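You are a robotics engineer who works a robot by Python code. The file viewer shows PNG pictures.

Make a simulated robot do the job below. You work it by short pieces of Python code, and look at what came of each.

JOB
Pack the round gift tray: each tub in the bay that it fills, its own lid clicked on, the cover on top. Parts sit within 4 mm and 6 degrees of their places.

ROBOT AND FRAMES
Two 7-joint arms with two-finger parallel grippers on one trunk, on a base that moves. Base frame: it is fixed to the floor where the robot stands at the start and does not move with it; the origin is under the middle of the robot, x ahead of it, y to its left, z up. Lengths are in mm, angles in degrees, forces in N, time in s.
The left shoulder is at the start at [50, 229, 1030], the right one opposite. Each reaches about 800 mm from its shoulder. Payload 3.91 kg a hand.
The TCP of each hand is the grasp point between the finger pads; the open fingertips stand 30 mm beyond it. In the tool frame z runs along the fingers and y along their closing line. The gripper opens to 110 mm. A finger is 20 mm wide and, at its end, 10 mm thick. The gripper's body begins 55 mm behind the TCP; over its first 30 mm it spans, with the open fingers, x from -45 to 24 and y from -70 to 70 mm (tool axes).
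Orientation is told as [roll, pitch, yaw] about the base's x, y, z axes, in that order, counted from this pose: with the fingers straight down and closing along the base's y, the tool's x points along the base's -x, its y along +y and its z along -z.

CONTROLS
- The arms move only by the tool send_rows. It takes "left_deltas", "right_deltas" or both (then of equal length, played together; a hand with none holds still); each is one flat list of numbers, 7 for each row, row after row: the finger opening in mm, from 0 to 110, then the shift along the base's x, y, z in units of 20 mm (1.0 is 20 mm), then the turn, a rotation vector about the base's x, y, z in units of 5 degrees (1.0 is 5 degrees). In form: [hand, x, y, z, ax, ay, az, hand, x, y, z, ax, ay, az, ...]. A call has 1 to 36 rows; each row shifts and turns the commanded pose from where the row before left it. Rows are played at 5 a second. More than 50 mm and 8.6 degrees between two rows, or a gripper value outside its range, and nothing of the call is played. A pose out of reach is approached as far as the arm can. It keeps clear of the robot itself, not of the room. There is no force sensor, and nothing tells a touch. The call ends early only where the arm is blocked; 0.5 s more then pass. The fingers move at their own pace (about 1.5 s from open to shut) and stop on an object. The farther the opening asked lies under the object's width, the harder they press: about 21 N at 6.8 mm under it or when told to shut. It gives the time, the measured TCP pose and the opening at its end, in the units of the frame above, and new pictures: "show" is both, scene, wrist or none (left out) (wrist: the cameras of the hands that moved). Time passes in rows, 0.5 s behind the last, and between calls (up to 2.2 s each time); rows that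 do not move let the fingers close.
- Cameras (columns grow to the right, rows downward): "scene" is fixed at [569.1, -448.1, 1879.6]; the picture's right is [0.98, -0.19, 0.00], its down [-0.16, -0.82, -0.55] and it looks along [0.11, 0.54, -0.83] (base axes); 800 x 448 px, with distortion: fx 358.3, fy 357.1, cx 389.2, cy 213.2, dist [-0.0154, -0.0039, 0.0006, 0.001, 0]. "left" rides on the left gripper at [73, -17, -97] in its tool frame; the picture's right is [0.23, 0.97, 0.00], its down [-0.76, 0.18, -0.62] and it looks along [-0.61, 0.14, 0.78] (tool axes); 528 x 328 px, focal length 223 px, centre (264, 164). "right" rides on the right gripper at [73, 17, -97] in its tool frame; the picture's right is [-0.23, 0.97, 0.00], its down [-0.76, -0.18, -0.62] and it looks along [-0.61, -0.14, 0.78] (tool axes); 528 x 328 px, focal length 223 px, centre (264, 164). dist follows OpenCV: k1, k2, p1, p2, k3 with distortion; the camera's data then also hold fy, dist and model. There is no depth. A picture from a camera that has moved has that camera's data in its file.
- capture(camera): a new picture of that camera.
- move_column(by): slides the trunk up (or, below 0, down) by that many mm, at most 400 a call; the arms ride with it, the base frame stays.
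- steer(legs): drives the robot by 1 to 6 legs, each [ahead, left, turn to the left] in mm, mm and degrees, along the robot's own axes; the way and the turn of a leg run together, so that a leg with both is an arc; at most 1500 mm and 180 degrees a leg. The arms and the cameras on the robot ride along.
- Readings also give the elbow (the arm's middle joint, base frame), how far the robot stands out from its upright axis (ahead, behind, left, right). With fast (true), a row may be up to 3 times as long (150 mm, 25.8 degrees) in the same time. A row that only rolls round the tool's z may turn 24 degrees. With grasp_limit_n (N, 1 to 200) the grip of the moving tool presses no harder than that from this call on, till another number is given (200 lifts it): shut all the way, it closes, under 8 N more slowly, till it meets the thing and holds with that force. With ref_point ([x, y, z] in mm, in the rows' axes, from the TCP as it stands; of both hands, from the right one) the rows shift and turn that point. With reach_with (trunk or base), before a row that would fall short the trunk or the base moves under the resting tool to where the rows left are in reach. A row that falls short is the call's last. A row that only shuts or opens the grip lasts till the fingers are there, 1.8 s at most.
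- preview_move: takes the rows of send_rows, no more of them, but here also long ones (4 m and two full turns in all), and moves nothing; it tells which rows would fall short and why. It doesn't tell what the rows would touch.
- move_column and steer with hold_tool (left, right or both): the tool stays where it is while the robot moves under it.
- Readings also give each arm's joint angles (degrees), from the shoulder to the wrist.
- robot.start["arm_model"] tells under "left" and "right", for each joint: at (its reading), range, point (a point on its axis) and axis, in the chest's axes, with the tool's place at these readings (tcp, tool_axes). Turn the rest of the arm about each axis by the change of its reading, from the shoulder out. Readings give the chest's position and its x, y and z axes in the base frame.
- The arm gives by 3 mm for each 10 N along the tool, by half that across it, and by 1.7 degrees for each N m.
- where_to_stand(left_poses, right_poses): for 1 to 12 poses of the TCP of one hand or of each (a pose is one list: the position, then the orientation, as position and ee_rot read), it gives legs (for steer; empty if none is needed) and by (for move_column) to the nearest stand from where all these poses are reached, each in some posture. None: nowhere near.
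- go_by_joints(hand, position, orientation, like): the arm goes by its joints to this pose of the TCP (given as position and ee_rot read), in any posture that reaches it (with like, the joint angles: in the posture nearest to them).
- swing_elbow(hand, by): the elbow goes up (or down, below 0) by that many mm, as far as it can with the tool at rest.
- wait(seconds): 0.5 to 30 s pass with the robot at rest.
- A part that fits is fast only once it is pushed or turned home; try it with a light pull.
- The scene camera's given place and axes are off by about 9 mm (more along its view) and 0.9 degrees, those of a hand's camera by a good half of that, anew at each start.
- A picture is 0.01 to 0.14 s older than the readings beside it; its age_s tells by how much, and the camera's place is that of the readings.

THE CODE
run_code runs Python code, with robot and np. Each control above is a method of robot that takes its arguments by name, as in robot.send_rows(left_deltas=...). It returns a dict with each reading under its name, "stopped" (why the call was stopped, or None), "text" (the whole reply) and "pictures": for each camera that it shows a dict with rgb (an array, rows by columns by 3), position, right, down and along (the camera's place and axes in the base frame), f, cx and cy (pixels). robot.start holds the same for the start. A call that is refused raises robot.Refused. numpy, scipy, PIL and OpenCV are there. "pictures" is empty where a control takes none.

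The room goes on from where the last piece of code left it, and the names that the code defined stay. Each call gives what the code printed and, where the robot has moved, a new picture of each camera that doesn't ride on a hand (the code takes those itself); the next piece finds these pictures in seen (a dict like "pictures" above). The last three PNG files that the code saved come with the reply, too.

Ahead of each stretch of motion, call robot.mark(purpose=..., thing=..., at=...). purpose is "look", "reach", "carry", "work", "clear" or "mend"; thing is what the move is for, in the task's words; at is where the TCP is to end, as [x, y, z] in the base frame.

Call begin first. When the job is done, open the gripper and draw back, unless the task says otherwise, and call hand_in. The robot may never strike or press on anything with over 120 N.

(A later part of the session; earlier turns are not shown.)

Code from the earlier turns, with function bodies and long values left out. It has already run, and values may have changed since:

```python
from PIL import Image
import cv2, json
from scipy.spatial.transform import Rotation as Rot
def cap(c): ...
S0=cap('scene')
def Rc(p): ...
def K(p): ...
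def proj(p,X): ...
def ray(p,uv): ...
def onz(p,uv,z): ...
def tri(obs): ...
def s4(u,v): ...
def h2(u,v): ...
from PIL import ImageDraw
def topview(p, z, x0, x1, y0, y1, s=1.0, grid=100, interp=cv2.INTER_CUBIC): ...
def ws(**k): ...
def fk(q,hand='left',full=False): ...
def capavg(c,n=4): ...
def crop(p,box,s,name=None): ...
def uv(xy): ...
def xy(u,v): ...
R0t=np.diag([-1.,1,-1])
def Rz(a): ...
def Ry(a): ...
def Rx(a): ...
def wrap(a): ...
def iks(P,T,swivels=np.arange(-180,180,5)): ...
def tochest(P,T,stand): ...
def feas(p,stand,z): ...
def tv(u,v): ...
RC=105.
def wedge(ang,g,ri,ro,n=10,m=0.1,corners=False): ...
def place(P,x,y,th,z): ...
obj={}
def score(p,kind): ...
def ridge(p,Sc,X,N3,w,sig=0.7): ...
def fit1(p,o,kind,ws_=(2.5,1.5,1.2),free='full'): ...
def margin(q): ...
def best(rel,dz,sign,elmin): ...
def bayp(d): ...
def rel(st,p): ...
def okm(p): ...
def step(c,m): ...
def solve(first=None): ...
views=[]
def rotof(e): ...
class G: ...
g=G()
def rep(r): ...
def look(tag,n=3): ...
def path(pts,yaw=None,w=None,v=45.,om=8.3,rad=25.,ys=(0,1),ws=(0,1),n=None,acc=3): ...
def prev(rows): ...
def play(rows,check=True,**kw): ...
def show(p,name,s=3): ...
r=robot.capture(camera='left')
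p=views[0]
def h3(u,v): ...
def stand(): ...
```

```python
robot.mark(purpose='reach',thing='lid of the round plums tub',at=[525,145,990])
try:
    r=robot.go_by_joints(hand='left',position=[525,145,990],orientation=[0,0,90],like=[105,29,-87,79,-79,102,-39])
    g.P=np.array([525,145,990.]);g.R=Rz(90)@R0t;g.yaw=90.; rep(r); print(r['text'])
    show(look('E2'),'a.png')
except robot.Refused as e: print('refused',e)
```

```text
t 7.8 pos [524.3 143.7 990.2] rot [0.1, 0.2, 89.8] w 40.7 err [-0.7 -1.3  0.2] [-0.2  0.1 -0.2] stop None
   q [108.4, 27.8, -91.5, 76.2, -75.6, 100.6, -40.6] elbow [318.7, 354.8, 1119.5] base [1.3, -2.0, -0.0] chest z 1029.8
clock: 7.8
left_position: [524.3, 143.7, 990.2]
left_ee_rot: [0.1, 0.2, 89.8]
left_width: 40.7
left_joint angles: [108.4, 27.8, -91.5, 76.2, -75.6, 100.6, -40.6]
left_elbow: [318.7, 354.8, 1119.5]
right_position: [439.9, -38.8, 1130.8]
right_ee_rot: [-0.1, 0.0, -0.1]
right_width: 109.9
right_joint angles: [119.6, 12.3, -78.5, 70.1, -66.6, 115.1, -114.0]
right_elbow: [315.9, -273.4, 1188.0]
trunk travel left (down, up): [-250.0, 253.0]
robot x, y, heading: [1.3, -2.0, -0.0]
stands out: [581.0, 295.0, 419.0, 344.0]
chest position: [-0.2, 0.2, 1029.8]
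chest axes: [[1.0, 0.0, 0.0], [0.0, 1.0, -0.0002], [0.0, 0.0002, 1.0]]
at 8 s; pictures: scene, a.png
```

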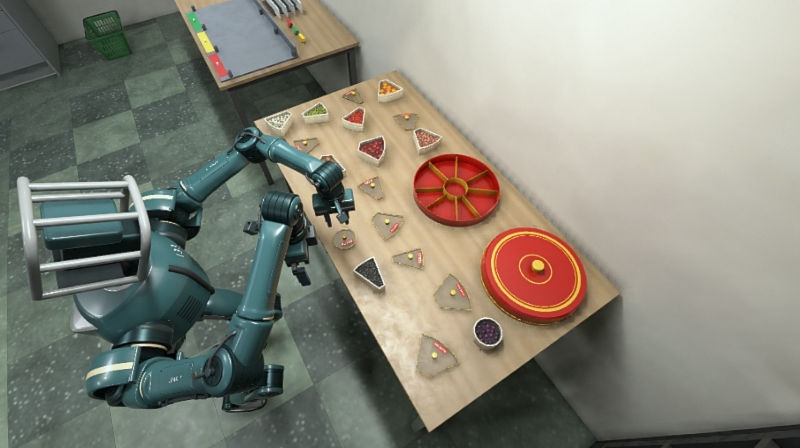

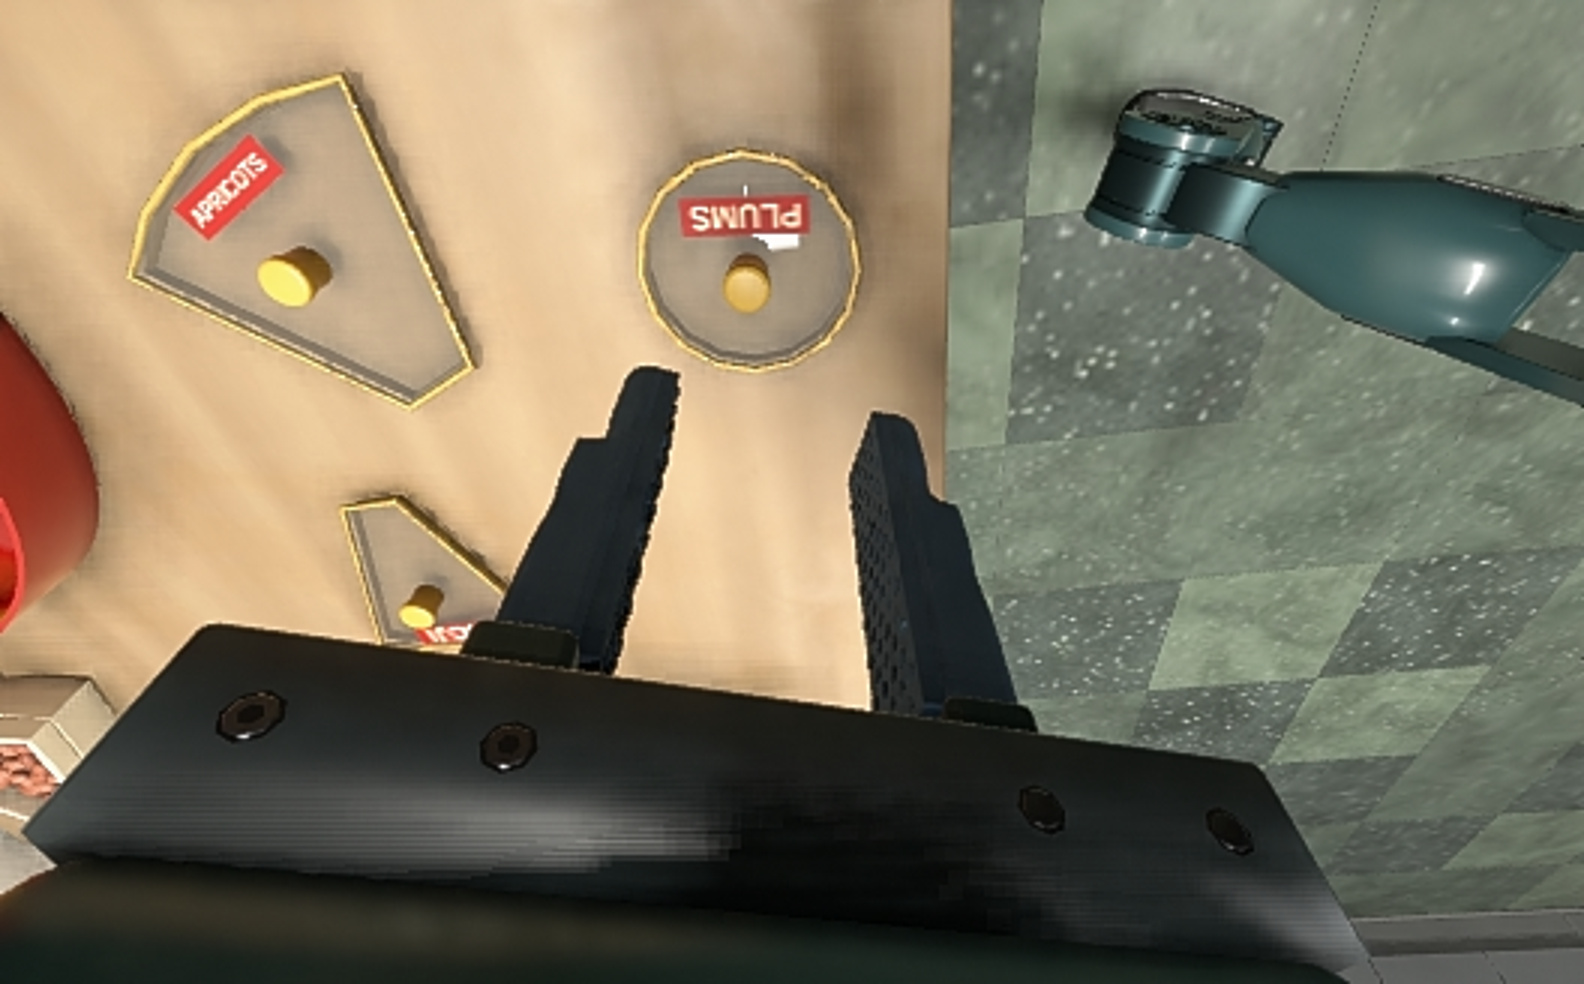

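```python
crop(views[2],(30,10,300,150),6.5,'a.png')
crop(views[2],(150,100,360,250),8,'b.png')
crop(views[1],(0,0,260,175),6.5,'c.png')
```

```text
at 8 s; pictures: a.png, b.png, c.png
```

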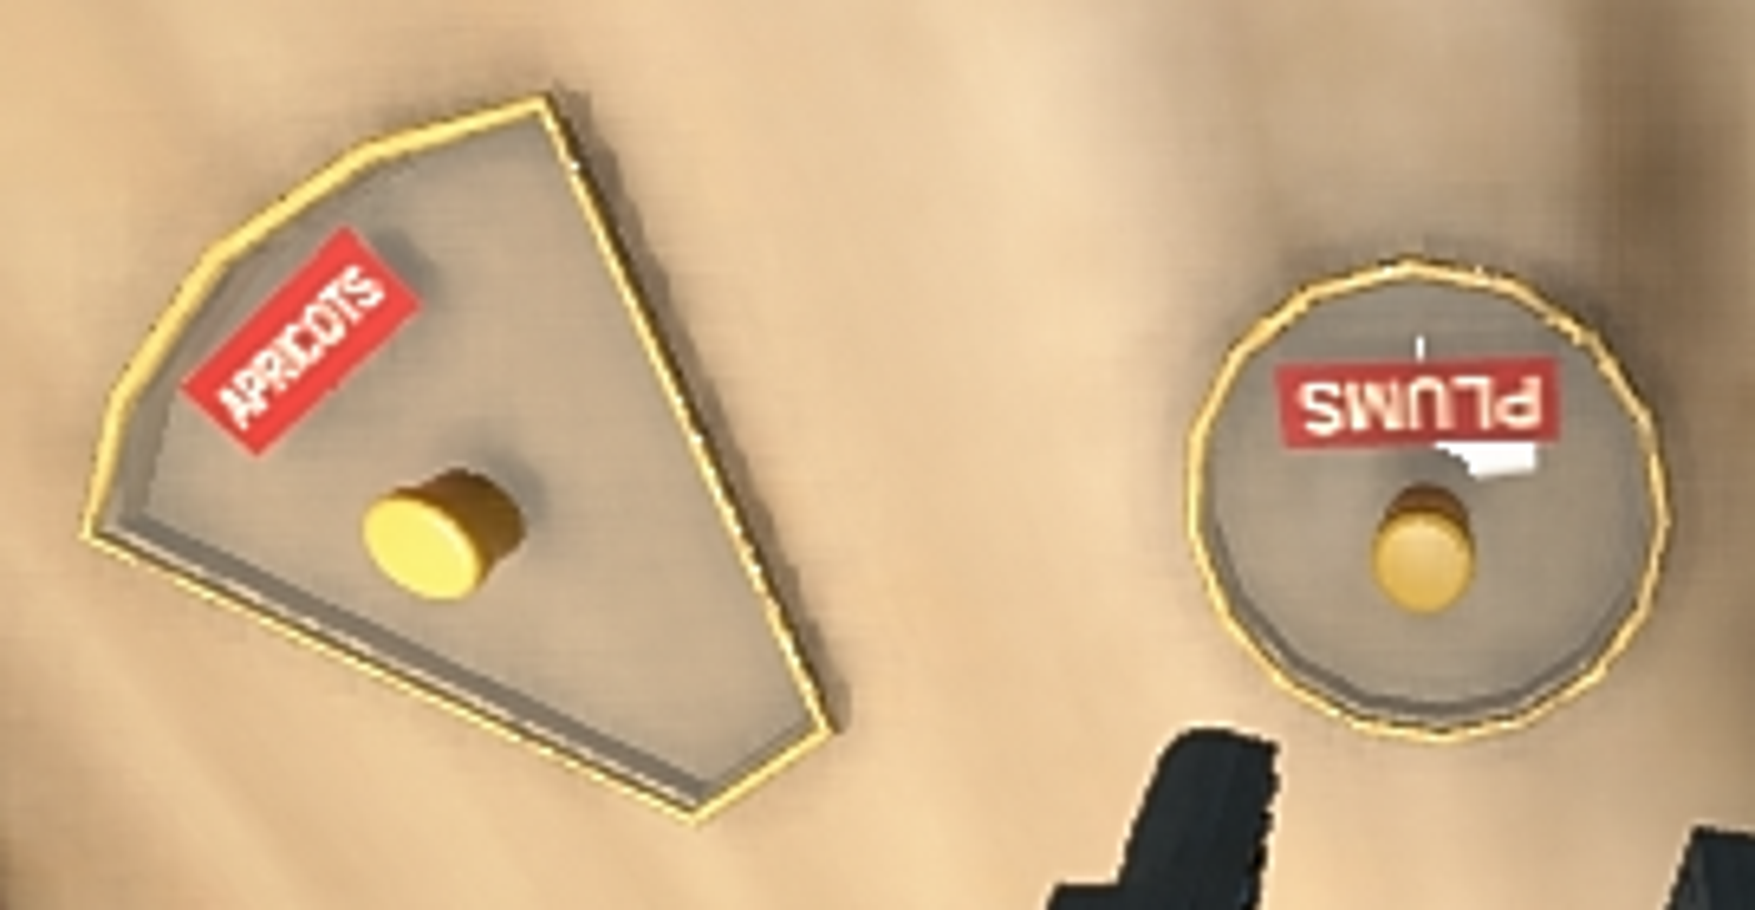

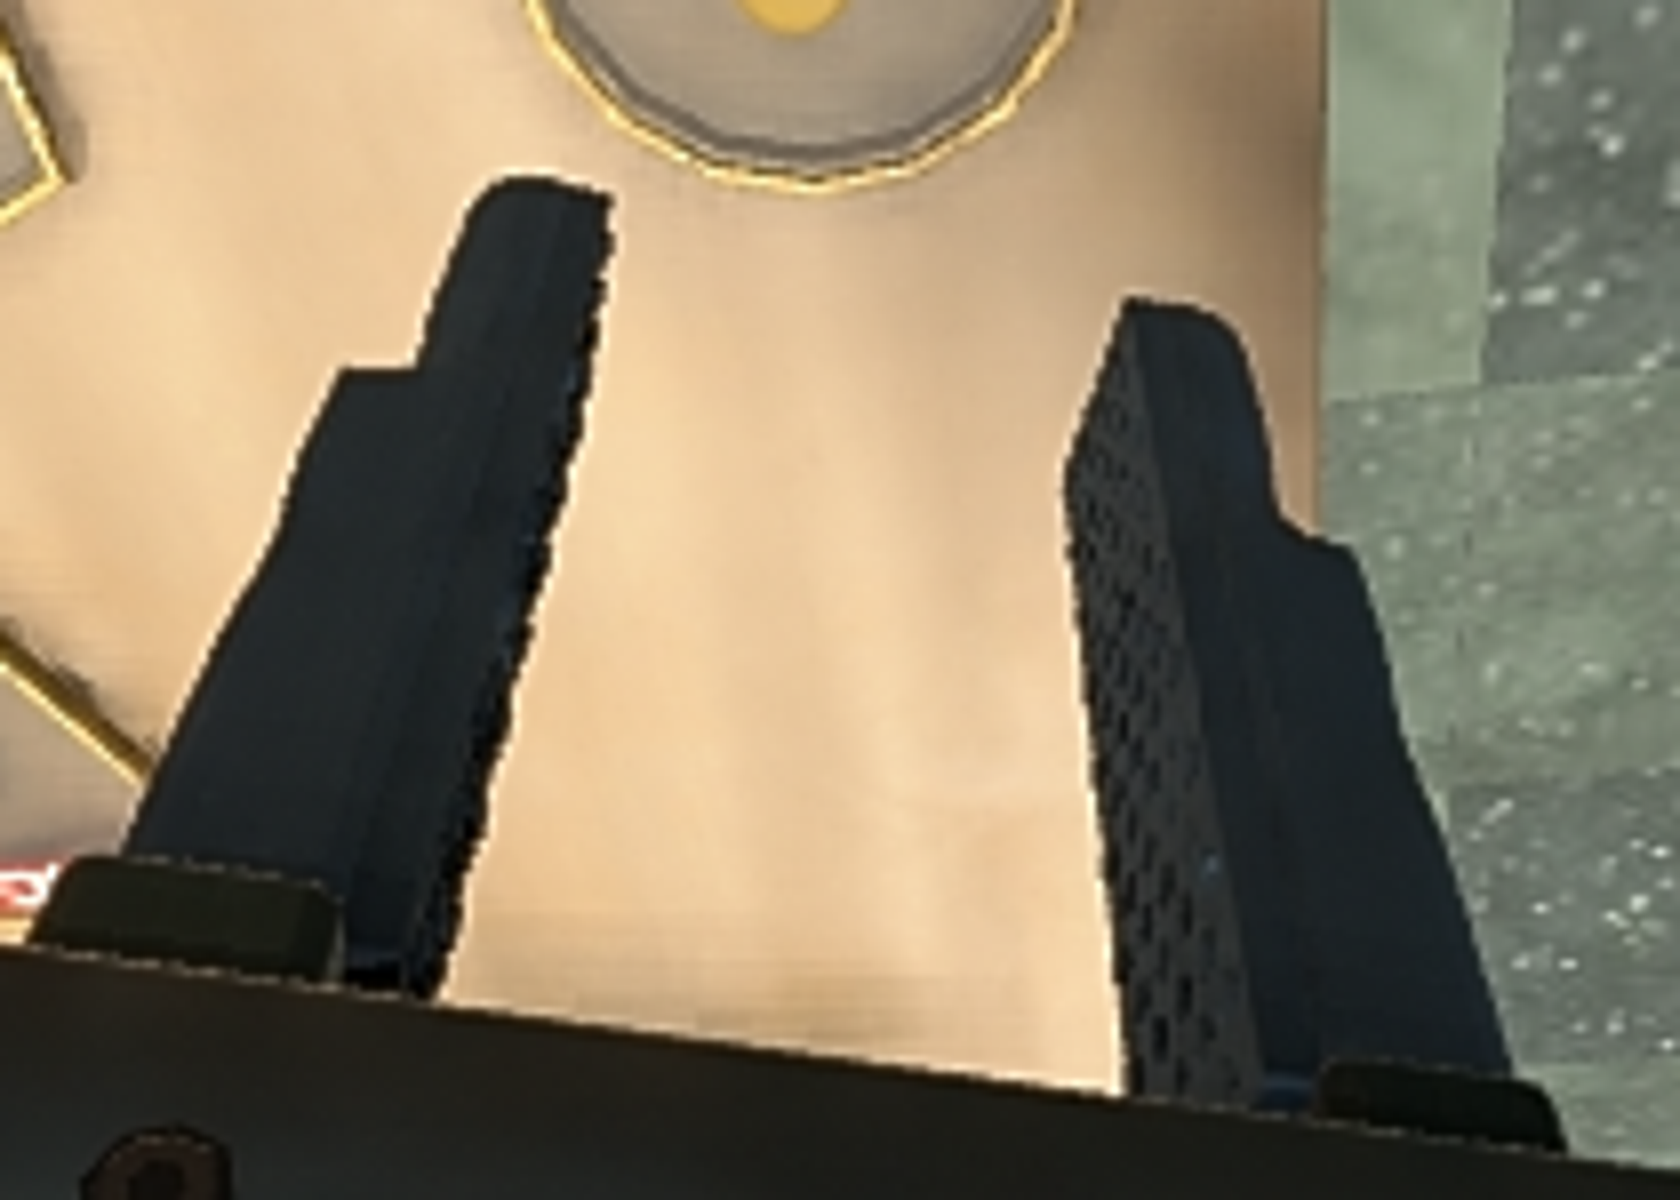

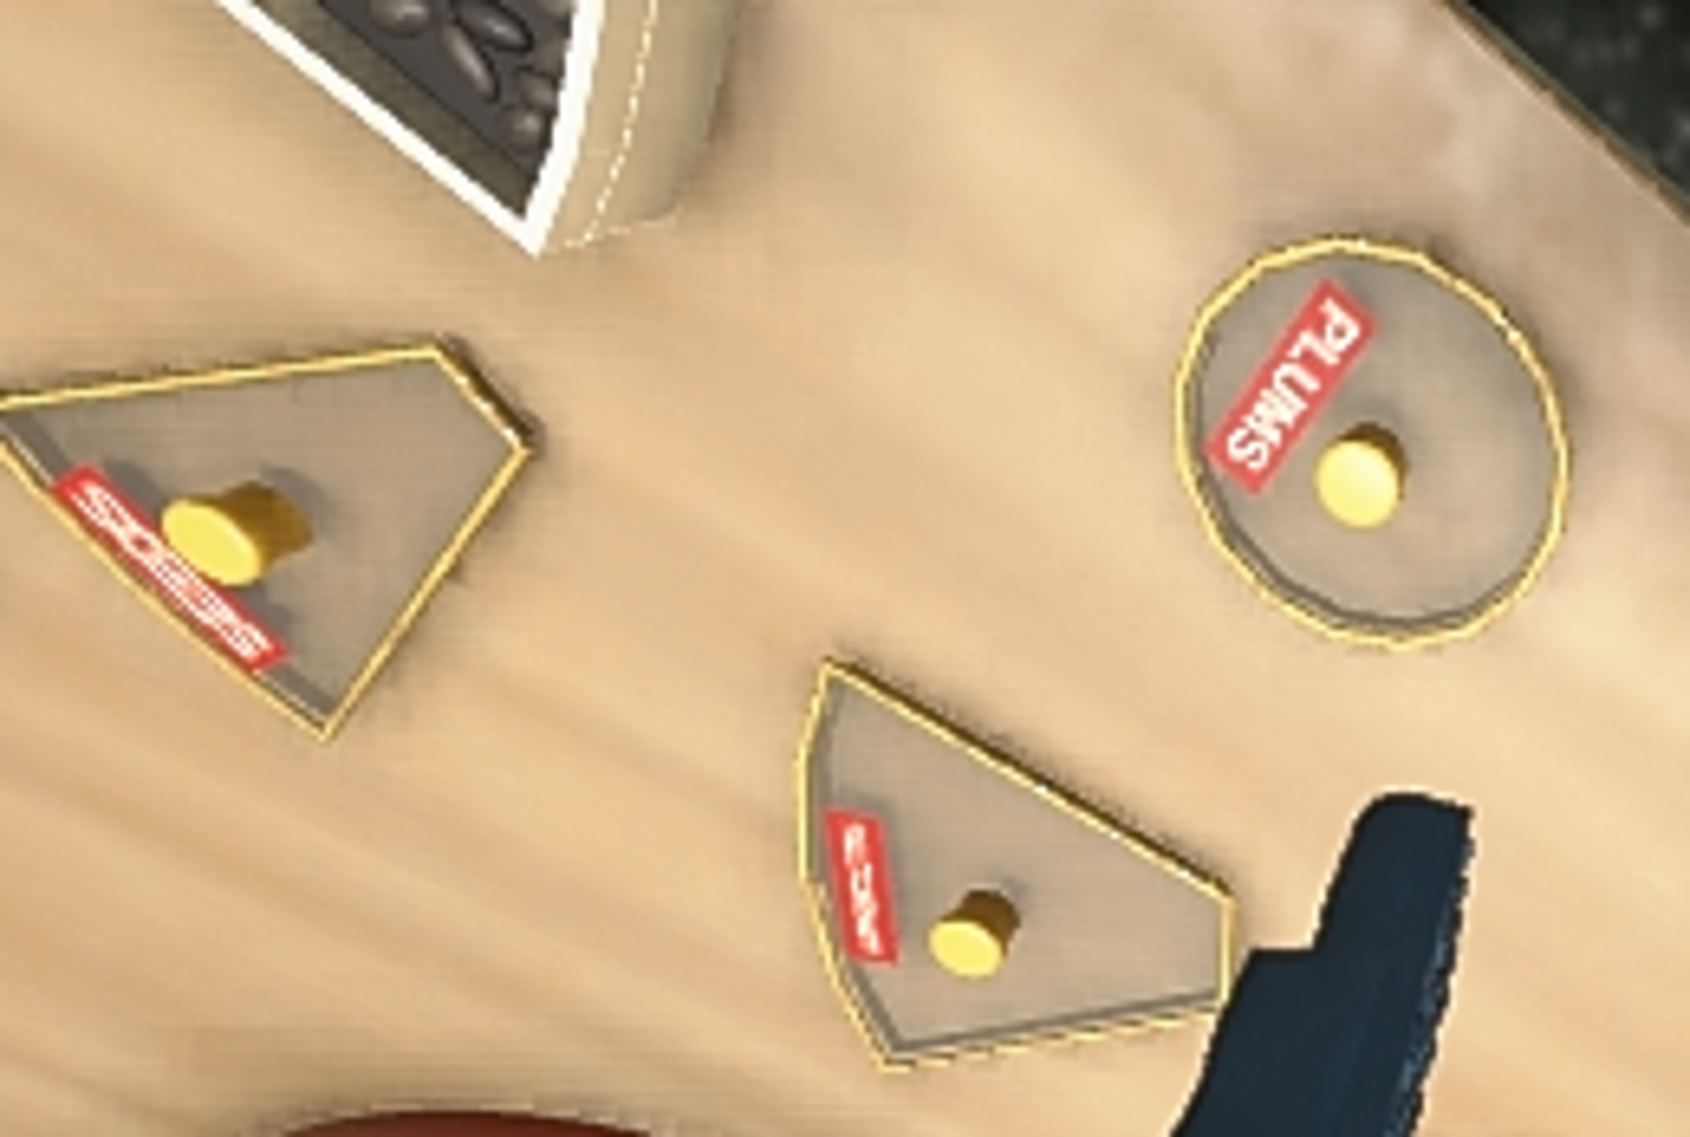

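```python
src='''
import numpy as np
from scipy.sparse import lil_matrix
MN_P=np.array([74.4,-18.1,-96.9]); MN_R=Rot.from_matrix(np.array([[.2268,.9739,.001],[-.7617,.178,-.623],[-.6069,.1405,.7823]])).as_matrix()  # as the readings tell it
def rv(v): return Rot.from_rotvec(v,degrees=True).as_matrix()
def toolpose(p):
    """mean of the two independent readings of the tool's pose"""
    if 'tp' not in p:
        R2=Rot.from_matrix(Rc(p)).as_matrix().T@MN_R; R=Rot.from_matrix([p['R'],R2]).mean().as_matrix(); P2=p['position']-R@MN_P
        p['tp']=((p['P']+P2)/2,R)
    return p['tp']
def vpose(p,V):
    P,R=toolpose(p); d=V.get(('v',p['id']),np.zeros(6)); return P+d[:3],rv(d[3:])@R
def camof(P,R,V):
    m=V['mount']; Rm=rv(m[3:])@MN_R@R.T
    return dict(position=P+R@(MN_P+m[:3]),right=Rm[0],down=Rm[1],along=Rm[2],f=222.9,cx=264.,cy=164.)
def cam(p,V):
    if 'id' in p: c=camof(*vpose(p,V),V)
    else:
        d=V['scene']; Rm=rv(d[3:])@Rot.from_matrix(Rc(p)).as_matrix(); c=dict(p); c.update(position=p['position']+d[:3],right=Rm[0],down=Rm[1],along=Rm[2])
    c['rgb']=p['rgb']; return c
def poly(ang,sh,nseg=3):
    g_,ri,ro=sh[:3]; a=np.radians(ang/2); d=np.array([np.cos(a),np.sin(a)]); nn=np.array([-np.sin(a),np.cos(a)])
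    ci=d*np.sqrt(ri*ri-g_*g_)-nn*g_; co=d*np.sqrt(ro*ro-g_*g_)-nn*g_; ao=np.arctan2(co[1],co[0]); b=np.linspace(ao,-ao,nseg+1)
    return np.vstack([ci,ro*np.c_[np.cos(b),np.sin(b)],ci*[1,-1]])-[RC,0]
def samp(C,ns):
    P=[];N=[]
    for i,n in enumerate(ns):
        a=C[i];b=C[(i+1)%len(C)]; d=b-a; t=(np.arange(n)+1.)/(n+1); t=.5+(t-.5)*(.95 if n>1 else 1)
        P.append(a+d*t[:,None]); N.append(np.tile(np.array([-d[1],d[0]])/np.linalg.norm(d),(n,1)))
    return np.vstack(P),np.vstack(N)
def islid(k): return len(k)==1
def outline(k,V):
    """ridge model in the part's frame"""
    if k in('E','plums'):
        b=np.radians(np.arange(48)*7.5); N=np.c_[np.cos(b),np.sin(b)]; return N*V['rad'][0 if k=='E' else 1],N
    return samp(poly(V['ang',PAIR.get(k,k)][0],V['lid' if islid(k) else 'tub']),[16,5,5,5,16,4])
PAIR=dict(A='walnuts',B='dates',C='seeds',D='kumquat',F='goji',G='lotus',H='peanuts',I='green',E='plums')
def model(key,V):
    k=key[0] if isinstance(key,tuple) else key
    P,N=outline(k,V); o=V[key]; z=V['lid' if islid(k) else 'tub'][3]
    return place(P,o[0],o[1],o[2],z),place(N,0,0,o[2],0)
def handmask(p):
    if 'mask' not in p:
        m=np.zeros(p['rgb'].shape[:2],np.uint8)
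        if 'id' in p:
            cv2.fillPoly(m,[np.array([(0,282),(68,207),(420,253),(460,328),(0,328)])],1)
            c=camof(np.zeros(3),np.eye(3),V); w=p['w']/2
            for s in(-1,1):
                for (t,z0,z1) in[(10.5,0,30),(17,-60,5)]:
                    B=np.array([[x,s*(w+y),z] for x in(-10,10) for y in(0,t) for z in(z0,z1)],float)
                    cv2.fillConvexPoly(m,cv2.convexHull(proj(c,B).round().astype(np.int32)),1)
                B=np.array([[x,s*(w+y),z] for x in(-14,14) for y in(3,22) for z in(-60,-40)],float)
                cv2.fillConvexPoly(m,cv2.convexHull(proj(c,B).round().astype(np.int32)),1)
            m=cv2.dilate(m,np.ones((7,7),np.uint8))
        m[:3]=1;m[-3:]=1;m[:,:3]=1;m[:,-3:]=1; p['mask']=m
    return p['mask']
def vis(p,c,X):
    u=proj(c,X); m=handmask(p); H,W=m.shape
    ok=(u[:,0]>0)&(u[:,0]<W-1)&(u[:,1]>0)&(u[:,1]<H-1)&(((X-c['position'])@c['along'])>20)
    ui=np.clip(u.round().astype(int),0,[W-1,H-1]); return ok&(m[ui[:,1],ui[:,0]]==0)
def score(p,kind):
    if ('sc',kind) not in p:
        I=p['rgb'].astype(float)
        p['sc',kind]={'white':I.min(2),'gold':(I[...,0]+I[...,1])/2-.75*I[...,2],'green':I[...,1]-.6*I[...,2]}[kind]
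    return p['sc',kind]
def measure(p,fn,kind,w,V,thr=4,width=3.,extra=None):
    c=cam(p,V); X,N=fn(V); ok=vis(p,c,X)
    if extra is not None: ok&=extra(c,X)
    if ok.sum()<4: return None
    dist=np.median(np.linalg.norm(X-c['position'],axis=1)); sig=max(.7,.45*width*c['f']/dist)
    q,n,st=ridge(c,score(p,kind),X[ok],N[ok],w,sig); gd=st>thr
    if gd.sum()<4: return None
    return dict(p=p,fn=fn,idx=np.where(ok)[0][gd],q=q[gd],n=n[gd],st=st[gd])
def resid(ob,V,cams):
    p=ob['p']; key=p.get('id','s')
    if key not in cams: cams[key]=cam(p,V)
    if 'pt' in ob: return ((proj(cams[key],ob['pt'](V))-ob['q'])/ob.get('s',.5)).ravel()
    X,_=ob['fn'](V); return ((proj(cams[key],X[ob['idx']])-ob['q'])*ob['n']).sum(1)/ob.get('s',.6)
class Track(dict):
    def __getitem__(s,k): s.used.add(k); return dict.__getitem__(s,k)
    def get(s,k,d=None): s.used.add(k); return dict.get(s,k,d)
def solveV(V,obs,free,prior,extra=[],it=6,verbose=True):
    """Gauss-Newton with robust weights. free: keys; prior: key->(mean,sigma)"""
    off={};n=0
    for k in free: off[k]=n; n+=len(V[k])
    fs=[(lambda V,ob=ob:resid(ob,V,{})) for ob in obs]+list(extra)
    for _ in range(it):
        Hs=np.eye(n)*1e-6; b=np.zeros(n); allr=[]
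        for f in fs:
            T=Track(V);T.used=set(); r=f(T); allr.append(r); w=1/(1+(r/1.0)**2); ks=[k for k in T.used if k in off]
            if not ks: continue
            J=[];ix=[]
            for k in ks:
                for j in range(len(V[k])):
                    W=dict(V); W[k]=V[k].copy(); W[k][j]+=1e-3; J.append((f(W)-r)/1e-3); ix.append(off[k]+j)
            J=np.array(J); Hs[np.ix_(ix,ix)]+=(J*w)@J.T; b[ix]+=(J*w)@r
        for k,(m,s) in prior.items():
            if k in off:
                i=np.arange(len(V[k]))+off[k]; s=np.ones(len(i))*s; Hs[i,i]+=1/s**2; b[i]+=(V[k]-m)/s**2
        d=-np.linalg.solve(Hs,b)
        for k in free: V[k]=V[k]+d[off[k]:off[k]+len(V[k])]
        if np.abs(d).max()<.01: break
    C=np.sqrt(np.diag(np.linalg.inv(Hs)))
    return {k:C[off[k]:off[k]+len(V[k])] for k in free},allr
def overlay(p,Xs,name,s=3,box=None,obs=[]):
    c=cam(p,V); box=box or (0,0,p['rgb'].shape[1],p['rgb'].shape[0]); im=crop(p,box,s); d=ImageDraw.Draw(im)
    for i,X in enumerate(Xs):
        X=X[((X-c['position'])@c['along'])>20]
        if len(X)==0: continue
        for u in (proj(c,X)+.5-box[:2])*s: d.ellipse([u[0]-1.5,u[1]-1.5,u[0]+1.5,u[1]+1.5],fill=[(0,0,255),(0,200,0),(255,0,255),(0,255,255)][i%4])
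    im.save(name)
'''
exec(src); open('lib.py','w').write(src)
V={'mount':np.zeros(6),'scene':np.zeros(6),'lid':np.array([5,51,147,858.]),'tub':np.array([5,52,147,892.]),'rad':np.array([38.,38.]),'knob':np.array([0,878.])}
for k,a in dict(seeds=33,green=36.5,goji=40,lotus=43.3,peanuts=46.7,kumquat=50.2,walnuts=53.6,dates=57).items(): V['ang',k]=np.array([a*1.])
for k,o in obj.items(): V[k]=np.array([o['x'],o['y'],o['th']])
V['E']=np.array([537,148,0.]); V['plums']=np.array([885,-235,0.])
for p in views: V['v',p['id']]=np.zeros(6)
# coarse start from hand-picked points
def knob(k):
    if k=='E': return lambda V:np.array([[V[k][0],V[k][1],V['knob'][1]]])
    return lambda V:place(np.array([[V['knob'][0],0]]),*V[k],V['knob'][1])
def cpx(u,v,o,s): return np.array([o[0]+u/s-.5,o[1]+v/s-.5])
pts=[(0,'E',h2(361,293)),(1,'E',cpx(1357,483,(0,0),6.5)),(2,'E',cpx(1423,563,(30,10),6.5)),(0,'D',h2(385,388)),(1,'D',cpx(968,946,(0,0),6.5)),(2,'D',cpx(424,543,(30,10),6.5)),
(0,'F',h2(510,395)),(1,'F',h3(680,603)),(2,'F',h3(417,614)),(0,'G',cpx(848,472,(270,80),7)),(1,'G',h3(1156,698)),(0,'C',h2(275,397)),(1,'C',cpx(215,542,(0,0),6.5)),(0,'A',h2(17,356)),(0,'I',cpx(1105,1018,(270,80),7))]
pobs=[dict(p=views[i],pt=knob(k),q=q,s=1.) for i,k,q in pts]
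for k,q in dict(A=(778,1221),B=(852,969),C=(682,824),D=(589,684),E=(417,745),F=(531,540),G=(261,371),H=(667,269),I=(454,173)).items(): pobs.append(dict(p=S0,pt=knob(k),q=s4(*q),s=.7))
fing=[([10,-20.2,30],cpx(612,197,(150,100),8)),([10,20.2,30],cpx(1128,298,(150,100),8)),([-10,20.2,30],cpx(1065,470,(150,100),8)),([10,-55,30],h2(338,224)),([-10,-55,30],h2(342,278)),([10,55,30],cpx(490,470,(270,80),7)),([-10,55,30],cpx(415,615,(270,80),7))]
fres=lambda V:((proj(camof(np.zeros(3),np.eye(3),V),[a for a,b in fing])-np.array([b for a,b in fing]))/1.0).ravel()
prior={'mount':(0,np.array([4,4,4,.5,.5,.5])),'scene':(0,np.array([7,7,9,.7,.7,.7])),'knob':(np.array([0,878]),np.array([1,10]))}
def vprior(p): prior['v',p['id']]=(0,np.array([.5,.5,.5,.09,.09,.09]))
for p in views: vprior(p)
for k in 'ABCDEFGHI': prior[k]=(V[k].copy(),np.array([30,30,2.]))
print(fres(V).round(1))
sd,rs=solveV(V,pobs,['mount','scene','knob']+list('ABCDEFGHI')+[('v',i) for i in range(3)],prior,[fres],it=30)
for k in sd: print(k,V[k].round(2),sd[k].round(2))
print([r.round(1).tolist() for r in rs])
```

```text
[11.3 -9.2  8.9 -8.7  7.5 -5.6 11.1 -8.7  9.2 -7.2  9.6 -8.1  7.6 -5.8]
mount [ 5.05  5.06  3.13 -0.1   0.07 -0.1 ] [0.78 0.65 0.86 0.23 0.21 0.23]
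scene [-0.15  0.34 -2.43  0.05  0.24  0.34] [6.04 4.63 7.29 0.29 0.28 0.38]
knob [2.0000e-02 8.7089e+02] [1.   2.45]
A [ 725.84 -260.55   40.17] [3.65 2.91 2.  ]
B [824.71 -99.04  13.76] [3.88 3.21 2.  ]
C [728.55  41.67  -8.73] [2.75 1.84 2.  ]
D [679.83 180.95 -48.57] [1.75 1.68 2.  ]
E [533.5  150.62   0.  ] [1.09 1.13 2.  ]
F [657.14 341.13 111.13] [1.65 2.39 2.  ]
G [ 432.29  598.2  -160.02] [2.48 3.48 2.  ]
H [852.19 666.43  90.81] [4.34 6.27 2.  ]
I [656.64 861.81 117.39] [4.25 5.41 2.  ]
('v', 0) [ 0.04  0.05  0.01 -0.   -0.01  0.02] [0.49 0.49 0.49 0.09 0.09 0.09]
('v', 1) [-0.17 -0.17 -0.09 -0.01  0.03 -0.03] [0.47 0.47 0.48 0.09 0.09 0.09]
('v', 2) [ 0.15  0.11  0.11  0.01 -0.02  0.01] [0.48 0.48 0.49 0.09 0.09 0.09]
[[0.1, -0.3], [2.1, -1.2], [-0.6, 0.0], [0.3, 0.3], [0.0, -1.5], [-0.2, 0.3], [0.0, 0.5], [-0.1, -0.3], [-0.0, 0.4], [-0.2, -0.3], [-0.1, 0.6], [1.0, -0.0], [-0.1, -2.2], [-0.2, 0.5], [-0.1, 0.0], [-0.2, -0.1], [0.0, 0.0], [0.2, -0.4], [-0.1, 0.5], [0.3, -0.1], [-0.1, 0.2], [-0.2, 0.1], [0.0, 0.0], [-0.1, -0.1], [1.7, -0.8, -0.3, -0.8, -0.9, 1.7, 1.1, 0.0, 0.1, 0.8, 0.7, -0.5, -0.5, 1.3]]
at 8 s; pictures: none, as the robot has not moved
```

```python
TUBS=['seeds','green','goji','lotus','peanuts','kumquat','walnuts','dates','plums']; LIDS=list('ABCDEFGHI')
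def mfn(key): return lambda V:model(key,V)
def gather(plist,keys,w):
    out=[]
    for p in plist:
        for k in keys:
            kk=k[0] if isinstance(k,tuple) else k
            ob=measure(p,mfn(k),'gold' if islid(kk) else 'white',w,V,thr=5 if 'id' in p else 3,width=2 if islid(kk) else 3)
            if ob: ob['k']=k; ob['s']=.6 if 'id' in p else .5; out.append(ob)
    return out
for k in LIDS+TUBS: prior[k]=(V[k].copy(),np.array([30,30,10.]))
prior['lid']=(np.array([5,51,147,858.]),np.array([1,5,5,10])); prior['tub']=(np.array([5,51,147,890.]),np.array([1,5,5,10])); prior['rad']=(38,3)
ANG=[('ang',k) for k in TUBS[:8]]
for k in ANG: prior[k]=(V[k].copy(),3)
tubpts=[dict(p=views[0],pt=(lambda V,k=k,i=i:place(poly(V['ang',k][0],V['tub'])[i:i+1],*V[k],V['tub'][3])),q=cpx(*q,(270,80),7),s=1.5) for k,i,q in [('lotus',1,(1725,148)),('lotus',4,(1293,302)),('green',4,(1275,790)),('green',1,(1032,803))]]
V['tub'][3]=886; V['lid'][3]=853
for k in TUBS:
    V[k][:2]=onz(cam(S0,V),proj(S0,[[*V[k][:2],892]]),886)[0,:2]
free=['mount','scene','knob','lid','tub','rad']+ANG+LIDS+TUBS+[('v',i) for i in range(3)]
for w in [3,3,2.5,2,1.5,1.5]:
    obs=gather([S0]+views,LIDS+TUBS,w)
    sd,rs=solveV(V,obs+pobs,free,prior,[fres],it=5)
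for k in sd: print(k,V[k].round(2),sd[k].round(2))
print([(ob['p'].get('id','s'),ob['k'],len(r),round(float(np.median(np.abs(r))*ob['s']),2)) for ob,r in zip(obs,rs)])
Xs=[model(k,V)[0] for k in LIDS+TUBS]+[knob(k)(V) for k in LIDS]
overlay(views[0],Xs,'a.png',3.5);overlay(views[2],Xs,'b.png',5,(0,0,330,260));overlay(S0,Xs,'c.png',5,(250,60,560,400))
```

```text
mount [ 7.06  3.52 -0.74 -0.12 -0.03 -0.09] [0.72 0.66 1.16 0.09 0.12 0.16]
scene [ 4.82 -9.35 -6.55 -0.35  0.48  0.51] [3.1  2.37 4.16 0.12 0.14 0.17]
knob [1.2000e-01 8.7203e+02] [0.86 1.24]
lid [  4.79  50.89 147.86 858.24] [0.39 0.94 0.92 1.08]
tub [  4.38  49.37 145.26 891.14] [0.61 1.61 1.61 1.1 ]
rad [37.26 36.83] [0.14 0.24]
('ang', 'seeds') [33.05] [0.28]
('ang', 'green') [36.79] [0.43]
('ang', 'goji') [40.24] [0.33]
('ang', 'lotus') [43.63] [0.32]
('ang', 'peanuts') [46.89] [0.61]
('ang', 'kumquat') [49.78] [0.29]
('ang', 'walnuts') [53.48] [0.39]
('ang', 'dates') [56.73] [0.44]
A [ 730.33 -261.36   40.77] [2.13 1.87 0.73]
B [ 828.89 -100.85   13.21] [2.05 1.56 0.75]
C [728.61  40.04  -9.49] [1.49 1.07 0.31]
D [682.57 180.33 -45.68] [1.05 1.05 0.27]
E [ 5.3487e+02  1.4856e+02 -4.0000e-02] [ 0.57  0.64 10.  ]
F [659.26 341.24 111.9 ] [0.92 1.17 0.42]
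G [ 431.25  600.93 -157.46] [1.51 1.21 0.52]
H [852.14 668.39  90.81] [ 3.44  4.74 10.  ]
I [656.31 865.41 121.6 ] [2.46 2.37 1.88]
seeds [598.61  -2.01 116.24] [1.31 1.8  0.52]
green [488.5  756.38  18.23] [2.33 1.58 0.57]
goji [ 644.45  688.19 -123.16] [1.89 2.19 0.93]
lotus [ 333.98  729.54 -139.5 ] [2.09 1.96 0.41]
peanuts [896.1  516.72 -65.41] [1.74 2.45 0.77]
kumquat [806.29 844.98 -78.23] [2.2  3.01 0.93]
walnuts [509.23 439.18 -90.98] [0.84 1.85 0.43]
dates [690.86 504.32 -16.54] [1.92 1.25 0.54]
plums [ 884.14 -233.75   -0.  ] [ 2.35  1.84 10.  ]
('v', 0) [ 0.44  0.07 -0.1  -0.06 -0.08  0.17] [0.47 0.47 0.44 0.07 0.07 0.06]
('v', 1) [-1.17 -0.13  0.22  0.06  0.1  -0.31] [0.37 0.37 0.38 0.07 0.07 0.06]
('v', 2) [ 0.73  0.11 -0.09 -0.06 -0.04  0.13] [0.44 0.41 0.42 0.08 0.08 0.07]
[('s', 'A', 20, 0.11), ('s', 'B', 21, 0.11), ('s', 'C', 33, 0.12), ('s', 'D', 23, 0.29), ('s', 'E', 46, 0.15), ('s', 'F', 11, 0.29), ('s', 'G', 19, 0.4), ('s', 'I', 9, 1.36), ('s', 'seeds', 51, 0.11), ('s', 'green', 51, 0.1), ('s', 'goji', 51, 0.11), ('s', 'lotus', 51, 0.1), ('s', 'peanuts', 51, 0.01), ('s', 'kumquat', 51, 0.09), ('s', 'walnuts', 51, 0.1), ('s', 'dates', 51, 0.1), ('s', 'plums', 48, 0.03), (0, 'A', 13, 0.11), (0, 'C', 6, 0.2), (0, 'D', 32, 0.1), (0, 'E', 31, 0.1), (0, 'F', 29, 0.11), (0, 'G', 35, 0.11), (0, 'I', 19, 0.19), (0, 'green', 51, 0.1), (0, 'lotus', 51, 0.11), (0, 'walnuts', 41, 0.1), (0, 'dates', 51, 0.1), (1, 'C', 48, 0.09), (1, 'D', 42, 0.15), (1, 'E', 48, 0.18), (1, 'F', 27, 0.1), (1, 'G', 35, 0.19), (1, 'seeds', 13, 0.14), (1, 'lotus', 42, 0.1), (1, 'walnuts', 16, 0.1), (2, 'D', 51, 0.1), (2, 'E', 48, 0.18), (2, 'F', 27, 0.1), (2, 'peanuts', 6, 0.21)]
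at 8 s; pictures: a.png, b.png, c.png
```

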